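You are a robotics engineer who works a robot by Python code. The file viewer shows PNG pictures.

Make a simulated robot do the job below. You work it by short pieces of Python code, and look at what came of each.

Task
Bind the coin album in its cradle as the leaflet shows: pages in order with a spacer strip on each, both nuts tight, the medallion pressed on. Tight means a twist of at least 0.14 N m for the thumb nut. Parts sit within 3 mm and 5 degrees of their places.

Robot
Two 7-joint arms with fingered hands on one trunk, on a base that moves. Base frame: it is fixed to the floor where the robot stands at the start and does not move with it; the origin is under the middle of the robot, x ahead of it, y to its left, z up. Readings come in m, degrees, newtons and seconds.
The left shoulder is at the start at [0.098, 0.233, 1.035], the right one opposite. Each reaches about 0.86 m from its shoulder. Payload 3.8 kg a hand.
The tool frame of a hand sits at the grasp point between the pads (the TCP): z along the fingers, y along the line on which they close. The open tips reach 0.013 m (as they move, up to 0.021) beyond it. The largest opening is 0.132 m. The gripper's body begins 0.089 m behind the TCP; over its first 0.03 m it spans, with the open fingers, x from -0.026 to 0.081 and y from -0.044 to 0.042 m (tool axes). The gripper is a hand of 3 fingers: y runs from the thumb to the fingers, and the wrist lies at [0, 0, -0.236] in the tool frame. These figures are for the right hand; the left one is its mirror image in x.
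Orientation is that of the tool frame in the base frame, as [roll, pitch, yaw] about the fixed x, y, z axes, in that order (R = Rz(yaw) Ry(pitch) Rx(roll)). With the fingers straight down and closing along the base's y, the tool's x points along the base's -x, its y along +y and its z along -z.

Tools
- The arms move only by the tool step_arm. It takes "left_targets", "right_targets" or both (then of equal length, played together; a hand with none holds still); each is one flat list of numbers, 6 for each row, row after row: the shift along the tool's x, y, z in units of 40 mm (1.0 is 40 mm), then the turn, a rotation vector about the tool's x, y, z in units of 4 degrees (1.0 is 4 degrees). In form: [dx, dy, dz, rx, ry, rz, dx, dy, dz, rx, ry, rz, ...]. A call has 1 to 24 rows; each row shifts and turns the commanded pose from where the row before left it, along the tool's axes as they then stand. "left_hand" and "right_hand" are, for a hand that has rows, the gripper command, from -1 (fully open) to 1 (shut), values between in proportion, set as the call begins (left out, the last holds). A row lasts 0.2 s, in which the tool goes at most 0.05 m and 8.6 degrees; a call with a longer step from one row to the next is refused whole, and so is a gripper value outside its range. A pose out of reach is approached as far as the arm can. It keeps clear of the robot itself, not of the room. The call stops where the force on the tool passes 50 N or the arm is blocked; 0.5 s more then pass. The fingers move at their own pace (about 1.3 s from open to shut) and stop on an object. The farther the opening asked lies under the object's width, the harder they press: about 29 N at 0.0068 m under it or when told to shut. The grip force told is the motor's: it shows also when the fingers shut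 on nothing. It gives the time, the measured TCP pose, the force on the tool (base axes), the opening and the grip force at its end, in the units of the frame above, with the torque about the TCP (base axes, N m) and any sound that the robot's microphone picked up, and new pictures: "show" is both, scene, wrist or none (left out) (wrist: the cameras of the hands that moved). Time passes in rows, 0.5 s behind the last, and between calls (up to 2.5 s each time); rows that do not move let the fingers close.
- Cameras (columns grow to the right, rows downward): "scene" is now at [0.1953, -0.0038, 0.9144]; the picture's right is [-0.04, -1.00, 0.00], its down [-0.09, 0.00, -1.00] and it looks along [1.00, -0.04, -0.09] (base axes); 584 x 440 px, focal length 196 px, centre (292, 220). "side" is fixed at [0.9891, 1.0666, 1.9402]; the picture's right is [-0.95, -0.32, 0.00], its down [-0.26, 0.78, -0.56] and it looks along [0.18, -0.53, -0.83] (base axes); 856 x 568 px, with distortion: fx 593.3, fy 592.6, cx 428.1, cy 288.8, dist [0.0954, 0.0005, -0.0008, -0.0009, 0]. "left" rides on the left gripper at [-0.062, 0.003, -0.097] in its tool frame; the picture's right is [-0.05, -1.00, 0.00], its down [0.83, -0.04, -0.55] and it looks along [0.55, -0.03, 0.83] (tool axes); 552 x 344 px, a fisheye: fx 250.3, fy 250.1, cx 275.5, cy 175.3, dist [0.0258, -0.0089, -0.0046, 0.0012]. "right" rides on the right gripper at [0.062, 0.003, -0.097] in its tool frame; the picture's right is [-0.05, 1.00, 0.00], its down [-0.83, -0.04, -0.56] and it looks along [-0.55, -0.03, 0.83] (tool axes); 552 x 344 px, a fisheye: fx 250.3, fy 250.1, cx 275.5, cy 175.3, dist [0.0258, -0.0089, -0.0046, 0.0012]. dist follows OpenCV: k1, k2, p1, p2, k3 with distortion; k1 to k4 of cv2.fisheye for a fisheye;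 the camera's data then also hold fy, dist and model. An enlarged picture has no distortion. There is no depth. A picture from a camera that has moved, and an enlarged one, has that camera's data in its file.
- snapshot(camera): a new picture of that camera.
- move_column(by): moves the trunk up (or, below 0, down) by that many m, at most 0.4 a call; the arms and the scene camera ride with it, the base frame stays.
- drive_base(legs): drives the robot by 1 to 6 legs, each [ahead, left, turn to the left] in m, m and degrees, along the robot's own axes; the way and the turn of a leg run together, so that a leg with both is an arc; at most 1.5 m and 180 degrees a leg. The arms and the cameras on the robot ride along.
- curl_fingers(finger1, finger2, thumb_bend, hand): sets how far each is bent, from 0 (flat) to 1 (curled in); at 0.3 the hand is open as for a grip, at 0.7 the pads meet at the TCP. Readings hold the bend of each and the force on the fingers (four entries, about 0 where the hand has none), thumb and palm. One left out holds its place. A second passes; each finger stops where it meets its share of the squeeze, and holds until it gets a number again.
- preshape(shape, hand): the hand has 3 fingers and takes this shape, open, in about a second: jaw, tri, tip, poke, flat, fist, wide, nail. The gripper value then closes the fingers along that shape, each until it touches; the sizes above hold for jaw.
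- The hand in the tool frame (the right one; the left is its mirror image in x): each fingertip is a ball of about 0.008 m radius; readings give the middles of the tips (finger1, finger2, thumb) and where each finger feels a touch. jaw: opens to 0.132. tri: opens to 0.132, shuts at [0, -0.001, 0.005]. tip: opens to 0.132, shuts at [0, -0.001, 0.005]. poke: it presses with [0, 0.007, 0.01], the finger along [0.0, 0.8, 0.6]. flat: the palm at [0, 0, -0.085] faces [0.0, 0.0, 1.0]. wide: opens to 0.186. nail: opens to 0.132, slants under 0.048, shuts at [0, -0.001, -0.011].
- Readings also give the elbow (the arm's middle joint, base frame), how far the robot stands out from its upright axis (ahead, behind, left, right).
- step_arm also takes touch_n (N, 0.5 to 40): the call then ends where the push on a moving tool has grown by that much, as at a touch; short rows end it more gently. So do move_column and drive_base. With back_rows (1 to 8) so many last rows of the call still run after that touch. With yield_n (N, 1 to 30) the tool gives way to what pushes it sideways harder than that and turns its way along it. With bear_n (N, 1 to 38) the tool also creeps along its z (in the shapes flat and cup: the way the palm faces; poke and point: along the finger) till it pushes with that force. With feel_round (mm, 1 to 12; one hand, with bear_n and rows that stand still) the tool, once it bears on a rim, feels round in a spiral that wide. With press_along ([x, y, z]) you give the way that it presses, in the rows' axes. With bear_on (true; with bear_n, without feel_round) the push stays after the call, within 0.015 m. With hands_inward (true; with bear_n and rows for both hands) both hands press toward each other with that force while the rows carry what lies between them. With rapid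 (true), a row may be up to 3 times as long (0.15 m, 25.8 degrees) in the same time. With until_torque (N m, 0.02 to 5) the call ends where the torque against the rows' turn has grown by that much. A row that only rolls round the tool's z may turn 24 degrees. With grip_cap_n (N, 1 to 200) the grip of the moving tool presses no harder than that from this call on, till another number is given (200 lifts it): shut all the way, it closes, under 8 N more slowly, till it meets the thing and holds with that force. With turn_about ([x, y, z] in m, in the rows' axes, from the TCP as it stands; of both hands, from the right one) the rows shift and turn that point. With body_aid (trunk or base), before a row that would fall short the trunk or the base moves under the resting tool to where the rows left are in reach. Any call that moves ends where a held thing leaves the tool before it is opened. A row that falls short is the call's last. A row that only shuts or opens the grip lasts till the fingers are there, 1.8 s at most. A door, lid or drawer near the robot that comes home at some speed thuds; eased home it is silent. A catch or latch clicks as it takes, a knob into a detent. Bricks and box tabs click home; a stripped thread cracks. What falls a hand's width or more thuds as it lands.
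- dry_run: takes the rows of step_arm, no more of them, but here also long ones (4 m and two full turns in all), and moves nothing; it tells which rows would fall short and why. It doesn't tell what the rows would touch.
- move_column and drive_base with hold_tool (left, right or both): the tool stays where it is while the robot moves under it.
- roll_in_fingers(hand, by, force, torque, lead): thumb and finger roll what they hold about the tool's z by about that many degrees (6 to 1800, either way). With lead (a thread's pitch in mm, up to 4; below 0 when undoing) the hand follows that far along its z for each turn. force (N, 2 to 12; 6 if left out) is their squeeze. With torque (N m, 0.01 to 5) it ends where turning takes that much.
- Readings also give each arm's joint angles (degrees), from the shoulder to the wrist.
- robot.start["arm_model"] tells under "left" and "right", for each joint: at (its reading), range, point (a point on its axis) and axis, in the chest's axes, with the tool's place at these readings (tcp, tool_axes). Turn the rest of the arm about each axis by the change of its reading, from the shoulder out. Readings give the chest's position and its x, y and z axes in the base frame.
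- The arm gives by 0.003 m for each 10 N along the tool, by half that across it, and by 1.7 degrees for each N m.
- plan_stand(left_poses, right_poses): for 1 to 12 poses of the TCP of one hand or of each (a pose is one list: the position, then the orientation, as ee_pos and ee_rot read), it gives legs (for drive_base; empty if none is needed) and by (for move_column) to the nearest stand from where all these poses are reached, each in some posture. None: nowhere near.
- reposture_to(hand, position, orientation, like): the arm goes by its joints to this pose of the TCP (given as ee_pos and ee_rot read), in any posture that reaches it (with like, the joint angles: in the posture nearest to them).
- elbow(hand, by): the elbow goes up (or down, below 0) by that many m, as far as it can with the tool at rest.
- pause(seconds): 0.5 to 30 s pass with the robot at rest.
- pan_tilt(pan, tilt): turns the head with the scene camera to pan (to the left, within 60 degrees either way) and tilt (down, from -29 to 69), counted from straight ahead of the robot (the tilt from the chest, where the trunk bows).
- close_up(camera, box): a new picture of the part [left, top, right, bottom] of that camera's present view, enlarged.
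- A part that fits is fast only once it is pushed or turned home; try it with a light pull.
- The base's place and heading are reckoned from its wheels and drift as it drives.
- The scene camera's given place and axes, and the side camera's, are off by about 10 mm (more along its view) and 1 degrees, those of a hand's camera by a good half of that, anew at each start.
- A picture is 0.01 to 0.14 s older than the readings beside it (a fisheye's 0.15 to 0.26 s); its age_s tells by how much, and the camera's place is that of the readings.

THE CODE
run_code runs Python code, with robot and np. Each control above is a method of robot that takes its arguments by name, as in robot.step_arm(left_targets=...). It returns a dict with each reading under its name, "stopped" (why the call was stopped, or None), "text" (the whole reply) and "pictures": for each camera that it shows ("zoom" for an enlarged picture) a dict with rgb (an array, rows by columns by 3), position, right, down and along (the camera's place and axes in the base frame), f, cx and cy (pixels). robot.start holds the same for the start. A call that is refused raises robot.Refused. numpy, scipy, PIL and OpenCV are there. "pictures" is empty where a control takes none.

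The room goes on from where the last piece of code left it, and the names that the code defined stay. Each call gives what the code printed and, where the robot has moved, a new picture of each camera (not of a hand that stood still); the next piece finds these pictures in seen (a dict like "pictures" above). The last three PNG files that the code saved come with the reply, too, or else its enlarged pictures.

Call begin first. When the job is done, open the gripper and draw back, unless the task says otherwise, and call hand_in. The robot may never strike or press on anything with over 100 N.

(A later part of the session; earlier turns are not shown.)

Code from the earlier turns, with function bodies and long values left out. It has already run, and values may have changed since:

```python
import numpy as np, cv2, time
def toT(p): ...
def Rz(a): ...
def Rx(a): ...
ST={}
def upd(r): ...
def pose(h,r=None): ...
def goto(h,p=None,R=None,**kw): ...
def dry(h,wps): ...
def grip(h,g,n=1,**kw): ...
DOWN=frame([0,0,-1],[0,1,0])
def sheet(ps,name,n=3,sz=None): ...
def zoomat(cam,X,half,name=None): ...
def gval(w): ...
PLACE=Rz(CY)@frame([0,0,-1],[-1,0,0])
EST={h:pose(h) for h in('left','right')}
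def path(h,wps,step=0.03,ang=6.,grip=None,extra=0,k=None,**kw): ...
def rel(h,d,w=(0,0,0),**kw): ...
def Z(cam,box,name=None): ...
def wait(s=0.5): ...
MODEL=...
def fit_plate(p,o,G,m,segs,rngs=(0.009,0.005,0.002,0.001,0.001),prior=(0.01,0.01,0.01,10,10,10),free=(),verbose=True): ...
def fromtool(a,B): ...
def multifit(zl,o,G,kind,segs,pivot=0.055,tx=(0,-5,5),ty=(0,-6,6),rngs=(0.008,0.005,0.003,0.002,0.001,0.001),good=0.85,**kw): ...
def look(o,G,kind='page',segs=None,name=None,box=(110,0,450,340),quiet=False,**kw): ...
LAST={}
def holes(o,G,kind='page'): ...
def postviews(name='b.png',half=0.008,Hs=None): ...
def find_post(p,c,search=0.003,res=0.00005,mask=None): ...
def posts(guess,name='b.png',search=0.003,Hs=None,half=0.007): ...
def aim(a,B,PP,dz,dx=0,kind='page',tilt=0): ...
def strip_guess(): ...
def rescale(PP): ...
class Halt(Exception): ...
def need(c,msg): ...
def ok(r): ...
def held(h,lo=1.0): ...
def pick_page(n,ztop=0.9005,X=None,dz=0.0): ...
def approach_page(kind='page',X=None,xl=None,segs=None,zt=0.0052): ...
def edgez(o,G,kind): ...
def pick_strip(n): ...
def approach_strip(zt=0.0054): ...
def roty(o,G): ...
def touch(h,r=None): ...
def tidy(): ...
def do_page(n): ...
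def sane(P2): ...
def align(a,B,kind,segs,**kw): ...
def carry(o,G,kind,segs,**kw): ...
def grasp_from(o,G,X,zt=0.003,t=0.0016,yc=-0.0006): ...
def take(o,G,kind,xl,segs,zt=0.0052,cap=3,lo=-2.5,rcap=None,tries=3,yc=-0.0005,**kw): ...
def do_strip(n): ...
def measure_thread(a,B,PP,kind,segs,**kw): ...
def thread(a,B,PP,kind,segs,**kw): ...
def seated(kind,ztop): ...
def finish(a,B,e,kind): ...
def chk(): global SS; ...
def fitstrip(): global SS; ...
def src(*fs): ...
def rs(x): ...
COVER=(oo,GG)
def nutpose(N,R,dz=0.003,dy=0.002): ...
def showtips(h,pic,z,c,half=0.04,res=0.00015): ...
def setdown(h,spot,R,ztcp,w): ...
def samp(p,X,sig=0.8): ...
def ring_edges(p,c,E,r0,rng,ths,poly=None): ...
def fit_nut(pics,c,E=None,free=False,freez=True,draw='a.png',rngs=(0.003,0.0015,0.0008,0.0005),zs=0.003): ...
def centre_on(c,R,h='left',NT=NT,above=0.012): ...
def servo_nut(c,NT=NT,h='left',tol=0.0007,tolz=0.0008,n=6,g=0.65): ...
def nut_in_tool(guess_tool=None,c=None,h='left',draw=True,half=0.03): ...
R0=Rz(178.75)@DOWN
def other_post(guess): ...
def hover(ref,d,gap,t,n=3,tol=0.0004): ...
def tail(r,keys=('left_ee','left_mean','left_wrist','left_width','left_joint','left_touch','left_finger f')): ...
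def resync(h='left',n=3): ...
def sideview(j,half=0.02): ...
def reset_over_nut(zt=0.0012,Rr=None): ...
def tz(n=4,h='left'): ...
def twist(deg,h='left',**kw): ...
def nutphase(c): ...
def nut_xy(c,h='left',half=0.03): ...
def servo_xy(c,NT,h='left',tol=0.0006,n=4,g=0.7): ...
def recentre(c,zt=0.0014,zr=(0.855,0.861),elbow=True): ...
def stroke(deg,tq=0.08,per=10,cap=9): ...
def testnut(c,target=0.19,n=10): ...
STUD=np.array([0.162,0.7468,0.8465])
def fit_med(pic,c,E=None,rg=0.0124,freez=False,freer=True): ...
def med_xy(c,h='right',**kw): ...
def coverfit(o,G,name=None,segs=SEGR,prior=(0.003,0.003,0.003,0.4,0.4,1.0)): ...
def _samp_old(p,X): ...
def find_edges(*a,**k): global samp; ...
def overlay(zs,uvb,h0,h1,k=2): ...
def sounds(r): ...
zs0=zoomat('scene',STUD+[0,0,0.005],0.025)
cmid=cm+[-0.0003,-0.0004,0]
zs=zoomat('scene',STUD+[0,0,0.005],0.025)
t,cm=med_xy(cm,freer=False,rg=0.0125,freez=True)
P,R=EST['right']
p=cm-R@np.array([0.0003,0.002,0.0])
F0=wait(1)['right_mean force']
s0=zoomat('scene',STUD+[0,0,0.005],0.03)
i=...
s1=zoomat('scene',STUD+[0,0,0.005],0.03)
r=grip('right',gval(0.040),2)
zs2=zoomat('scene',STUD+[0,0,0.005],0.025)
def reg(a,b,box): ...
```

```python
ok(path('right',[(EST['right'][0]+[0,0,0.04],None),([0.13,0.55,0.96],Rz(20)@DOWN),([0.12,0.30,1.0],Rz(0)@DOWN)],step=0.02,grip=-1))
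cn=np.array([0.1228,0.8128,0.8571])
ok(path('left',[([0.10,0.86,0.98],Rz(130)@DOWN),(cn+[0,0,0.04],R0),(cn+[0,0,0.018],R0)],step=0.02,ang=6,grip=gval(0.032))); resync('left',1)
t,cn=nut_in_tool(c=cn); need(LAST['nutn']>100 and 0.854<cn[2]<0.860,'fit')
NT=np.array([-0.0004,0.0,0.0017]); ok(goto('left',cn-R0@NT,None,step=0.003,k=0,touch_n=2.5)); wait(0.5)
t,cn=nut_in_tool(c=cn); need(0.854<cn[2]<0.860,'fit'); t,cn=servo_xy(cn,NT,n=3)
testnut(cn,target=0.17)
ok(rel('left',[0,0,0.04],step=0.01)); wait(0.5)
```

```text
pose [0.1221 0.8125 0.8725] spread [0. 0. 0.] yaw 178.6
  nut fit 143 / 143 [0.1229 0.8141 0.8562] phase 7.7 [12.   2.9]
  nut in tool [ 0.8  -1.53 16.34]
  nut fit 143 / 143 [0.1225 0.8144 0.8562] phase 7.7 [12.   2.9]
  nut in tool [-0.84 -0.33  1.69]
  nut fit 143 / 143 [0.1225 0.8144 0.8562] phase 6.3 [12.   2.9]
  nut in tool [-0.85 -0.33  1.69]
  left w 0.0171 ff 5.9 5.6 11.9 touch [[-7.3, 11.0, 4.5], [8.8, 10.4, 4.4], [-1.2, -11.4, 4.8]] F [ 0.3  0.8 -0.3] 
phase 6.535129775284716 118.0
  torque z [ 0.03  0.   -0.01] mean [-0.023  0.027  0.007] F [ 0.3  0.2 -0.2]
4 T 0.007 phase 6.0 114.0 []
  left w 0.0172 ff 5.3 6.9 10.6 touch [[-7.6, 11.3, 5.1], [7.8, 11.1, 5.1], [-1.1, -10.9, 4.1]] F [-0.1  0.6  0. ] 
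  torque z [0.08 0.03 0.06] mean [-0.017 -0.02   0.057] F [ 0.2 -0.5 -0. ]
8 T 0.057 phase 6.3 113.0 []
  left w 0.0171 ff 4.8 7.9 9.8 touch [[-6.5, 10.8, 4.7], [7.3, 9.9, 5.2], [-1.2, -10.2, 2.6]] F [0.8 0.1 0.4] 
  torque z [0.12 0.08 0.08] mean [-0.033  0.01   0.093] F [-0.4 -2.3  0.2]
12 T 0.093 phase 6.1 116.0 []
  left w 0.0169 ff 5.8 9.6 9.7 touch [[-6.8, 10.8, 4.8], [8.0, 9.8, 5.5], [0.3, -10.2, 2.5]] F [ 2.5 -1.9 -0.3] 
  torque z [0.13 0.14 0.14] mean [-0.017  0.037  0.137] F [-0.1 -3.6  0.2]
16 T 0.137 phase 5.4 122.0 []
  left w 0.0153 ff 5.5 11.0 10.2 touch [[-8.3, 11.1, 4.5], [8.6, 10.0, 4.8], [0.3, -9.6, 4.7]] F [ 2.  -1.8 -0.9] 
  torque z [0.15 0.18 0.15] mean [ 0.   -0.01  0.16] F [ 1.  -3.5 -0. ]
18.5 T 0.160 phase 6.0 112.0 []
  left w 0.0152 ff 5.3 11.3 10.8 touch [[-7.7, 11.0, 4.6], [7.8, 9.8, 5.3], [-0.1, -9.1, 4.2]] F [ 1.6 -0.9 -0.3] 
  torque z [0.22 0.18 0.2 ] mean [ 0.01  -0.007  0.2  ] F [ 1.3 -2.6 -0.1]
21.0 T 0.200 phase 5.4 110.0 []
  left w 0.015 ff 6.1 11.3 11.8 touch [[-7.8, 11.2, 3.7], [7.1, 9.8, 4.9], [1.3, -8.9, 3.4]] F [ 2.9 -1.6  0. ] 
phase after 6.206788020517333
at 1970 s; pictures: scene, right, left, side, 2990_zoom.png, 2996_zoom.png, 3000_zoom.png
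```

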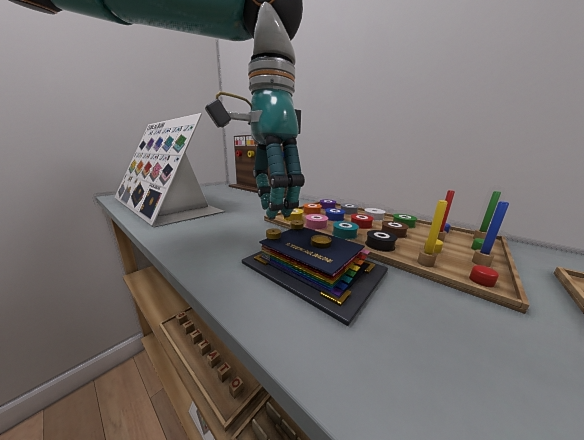

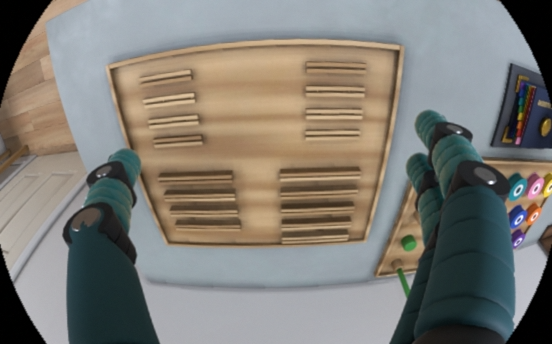

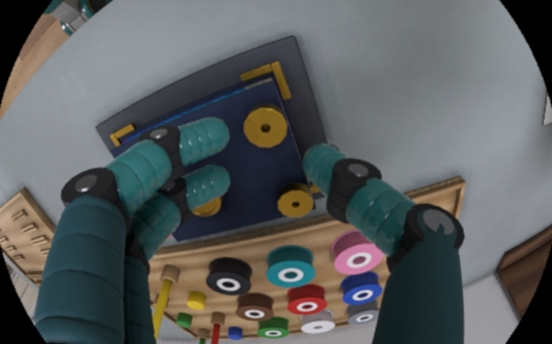

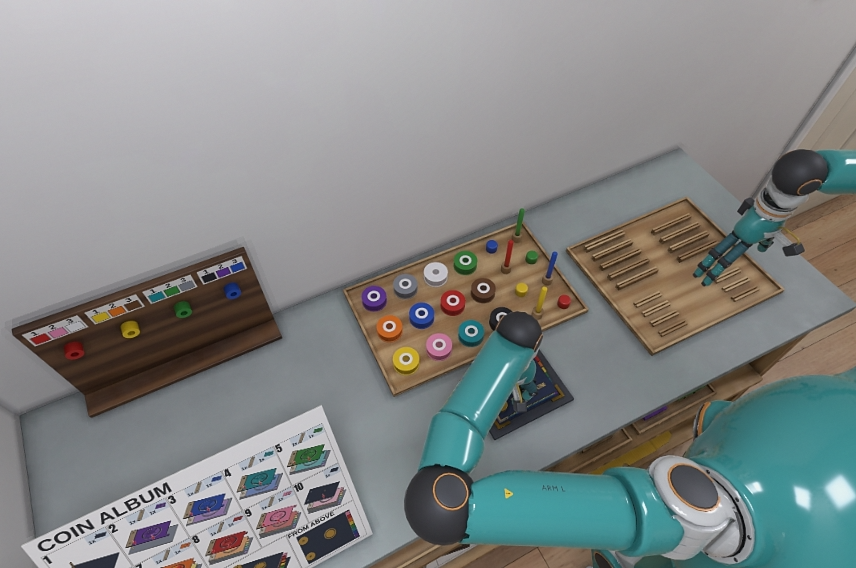

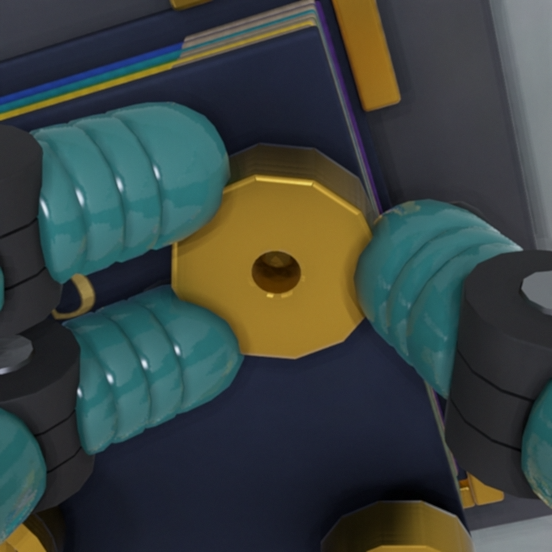

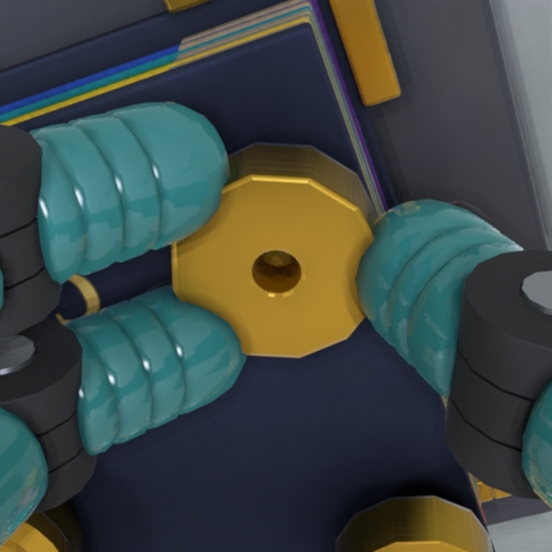

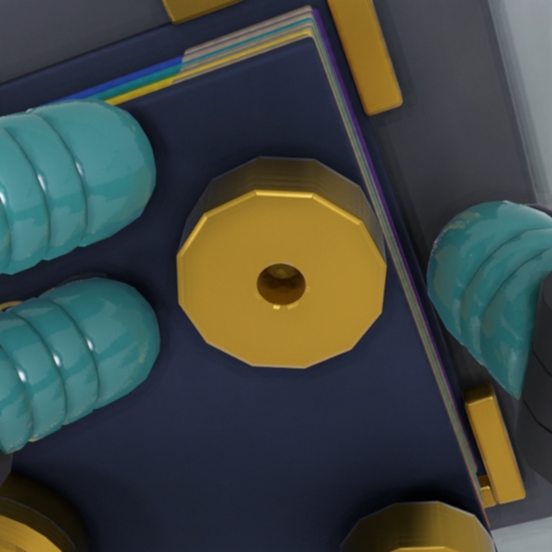

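```python
ok(path('left',[([0.1825,0.8125,0.90],R0),([0.1825,0.8125,0.88],R0)],step=0.015,grip=gval(0.1))); resync('left',1)
t,cf=nut_in_tool(c=np.array([0.1825,0.8125,0.8565]))
ok(path('left',[([0.17,0.79,0.93],Rz(130)@DOWN),([0.155,0.72,0.96],PLACE)],step=0.02,grip=-1)); resync('left',1)
ztop=zoomat('left',[0.155,0.755,0.835],0.10)
o,G,info=fit_plate(ztop,COVER[0],COVER[1],MODEL['cover'],[('t',0.03,0.127),('b',0.03,0.127),('r',-0.049,0.049),('l',-0.012,0.012)],rngs=(0.004,0.002,0.001,0.001),prior=(0.003,0.003,0.003,0.5,0.5,2)); print(o,'yaw %.2f'%np.degrees(np.arctan2(G[1,1],G[0,1])))
Rs=Rx(-35)@PLACE; ps=np.array([0.155,0.885,0.875]); print(np.round(Rs[:,2],2),dry('left',[([0.155,0.86,0.96],PLACE),(ps,Rs)])['text'][:120])
ok(path('left',[([0.155,0.86,0.96],PLACE),(ps,Rs)],step=0.02,ang=4,touch_n=4)); resync('left',1); print('elbow',toT(np.array(ST['r']['left_elbow'])))
zsp=zoomat('left',[0.155,0.82,0.83],0.062)
zsc=zoomat('scene',[0.145,0.765,0.828],0.07)
sheet([ztop,zsp,zsc],'c.png',2)
```

```text
pose [0.1829 0.812  0.8827] spread [0. 0. 0.] yaw 178.6
  nut fit 144 / 144 [0.1829 0.8117 0.8579] phase 13.7 [12.   2.9]
  nut in tool [-0.11  0.44 24.84]
  pose [0.1541 0.7195 0.9597] spread [0. 0. 0.] yaw 88.8
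fit: inliers [0, 33, 49, 49, 0, 0] of 207 rms 0.098 d [ 0.8  0.9 -0.7] [-2.   0.   0.1] {}
[0.1554 0.8229 0.8393] yaw -1.25
[ 0.   -0.57 -0.82] every row is in reach
left fingertips at the last pose, as now bent (base frame): [[1.014, 0.659, 0.861], [1.001, 0.645,
  pose [0.1562 0.8864 0.8737] spread [0. 0. 0.] yaw 88.9
elbow [-0.1195  1.0765  1.1791]
at 1987 s; pictures: scene, left, side, c.png
```

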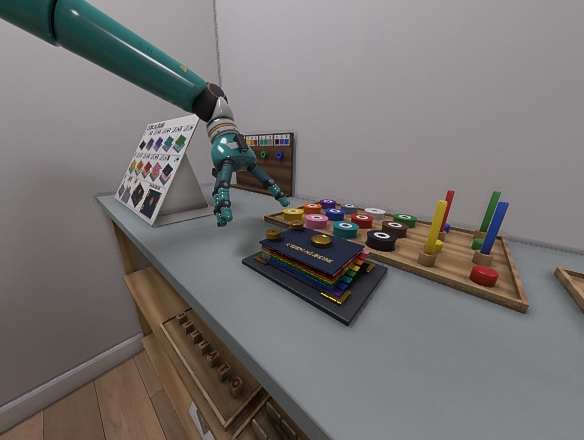

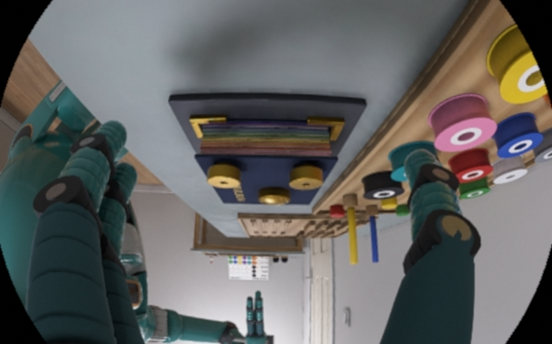

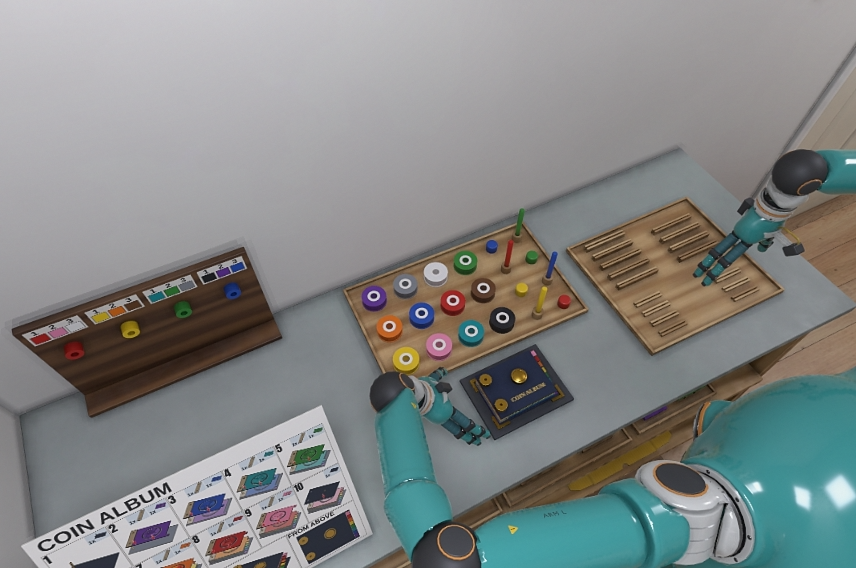

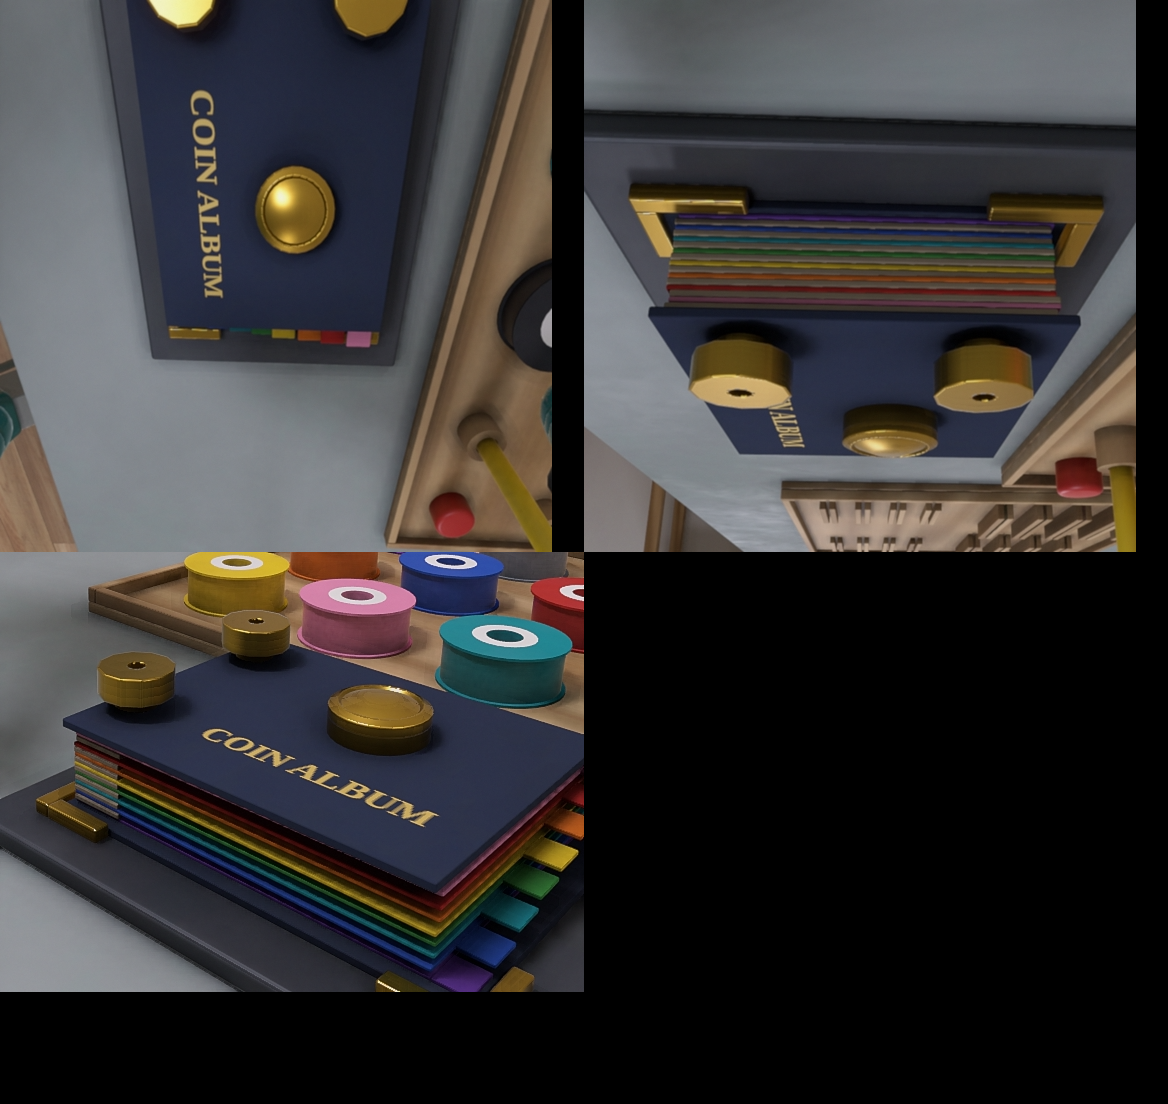

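```python
ok(path('left',[([0.14,0.88,0.97],PLACE),([0.03,0.88,1.03],PLACE)],step=0.02,ang=4,grip=-1))
ok(path('right',[([0.05,0.28,1.03],None)],step=0.02,grip=-1))
upd(robot.pan_tilt(pan=20,tilt=15)); r=wait(1); touch('left'); touch('right')
a=zoomat('side',[0.155,0.755,0.83],0.11); b=Z('side',[250,380,400,568])
sheet([a,b],'c.png',2)
```

```text
left w 0.1321 ff 0.0 0.0 0.0 touch None F [-0.3  0.3  0. ] 
  right w 0.1316 ff 0.0 0.0 0.0 touch None F [ 0.3 -0.7  0.4]
at 1994 s; pictures: scene, right, left, side, c.png
```

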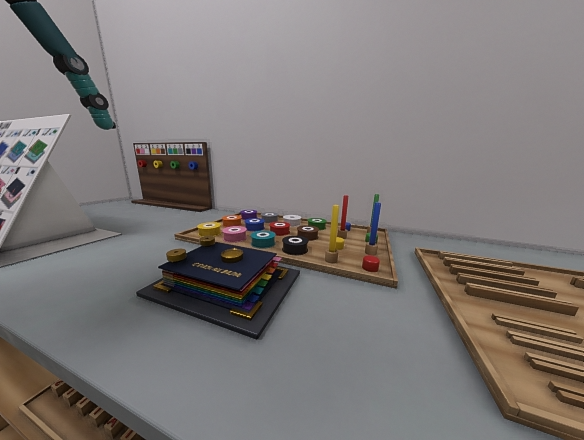

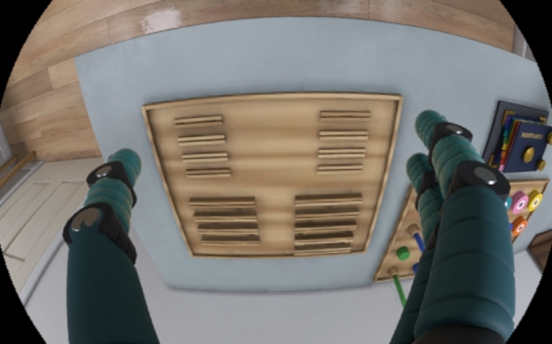

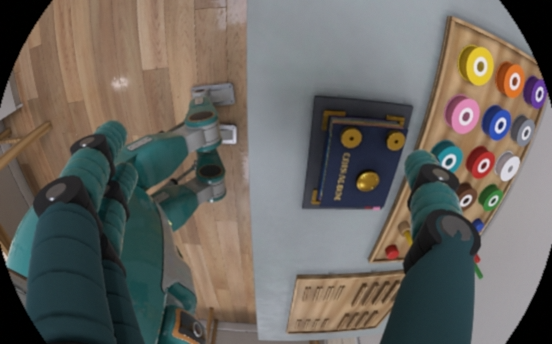

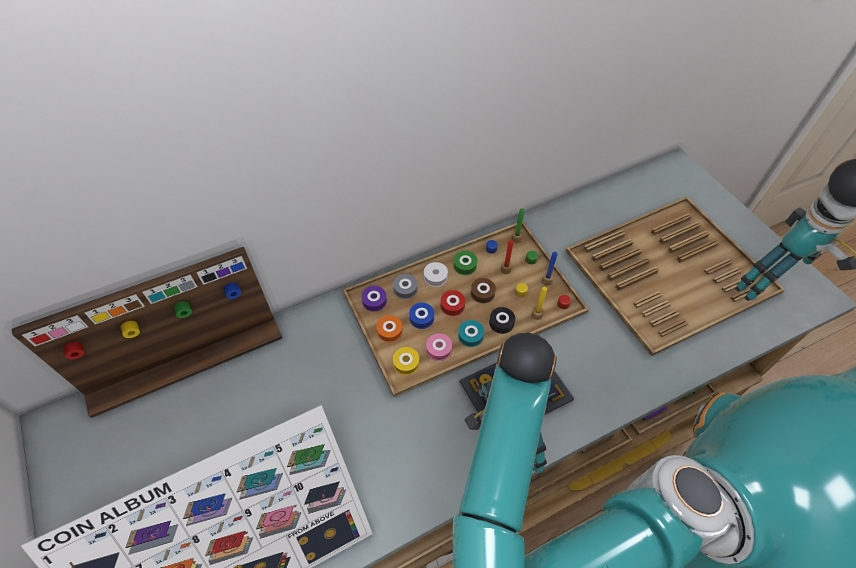

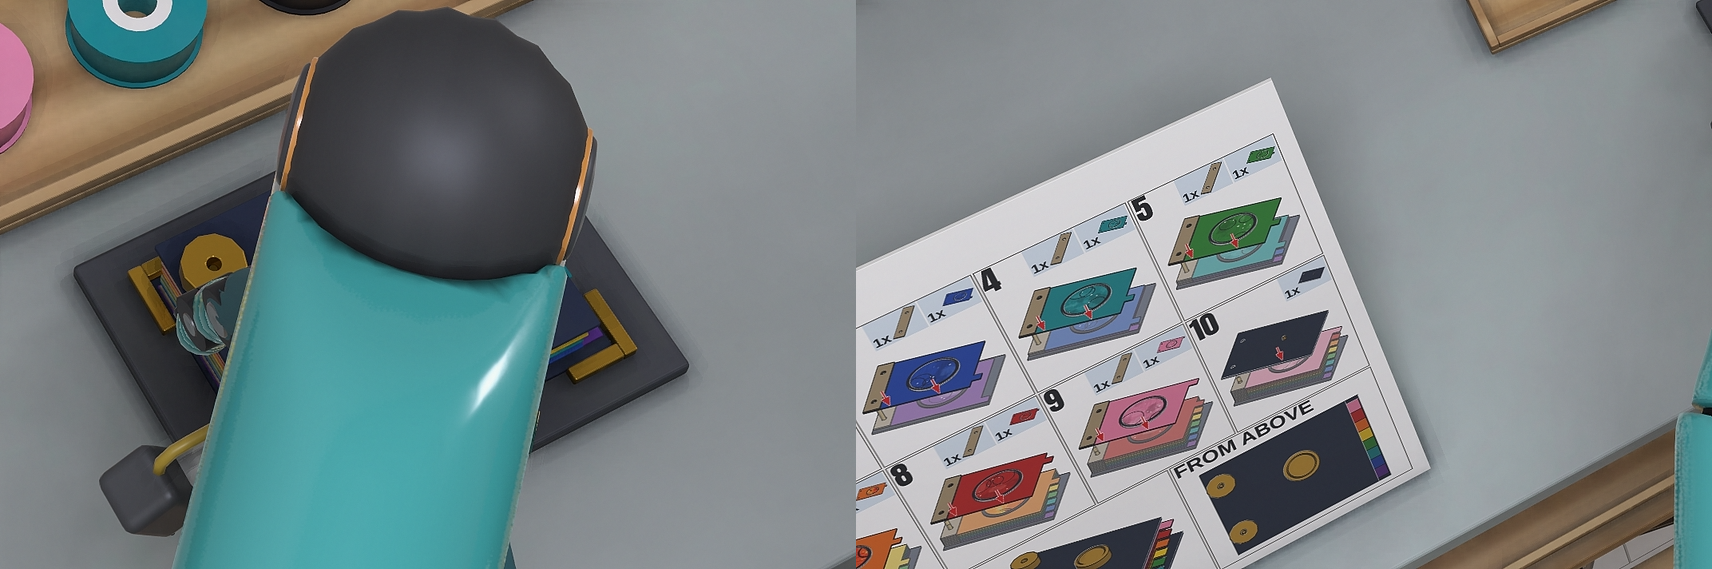

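Request:
hand_in()

```text
Handed in.
```

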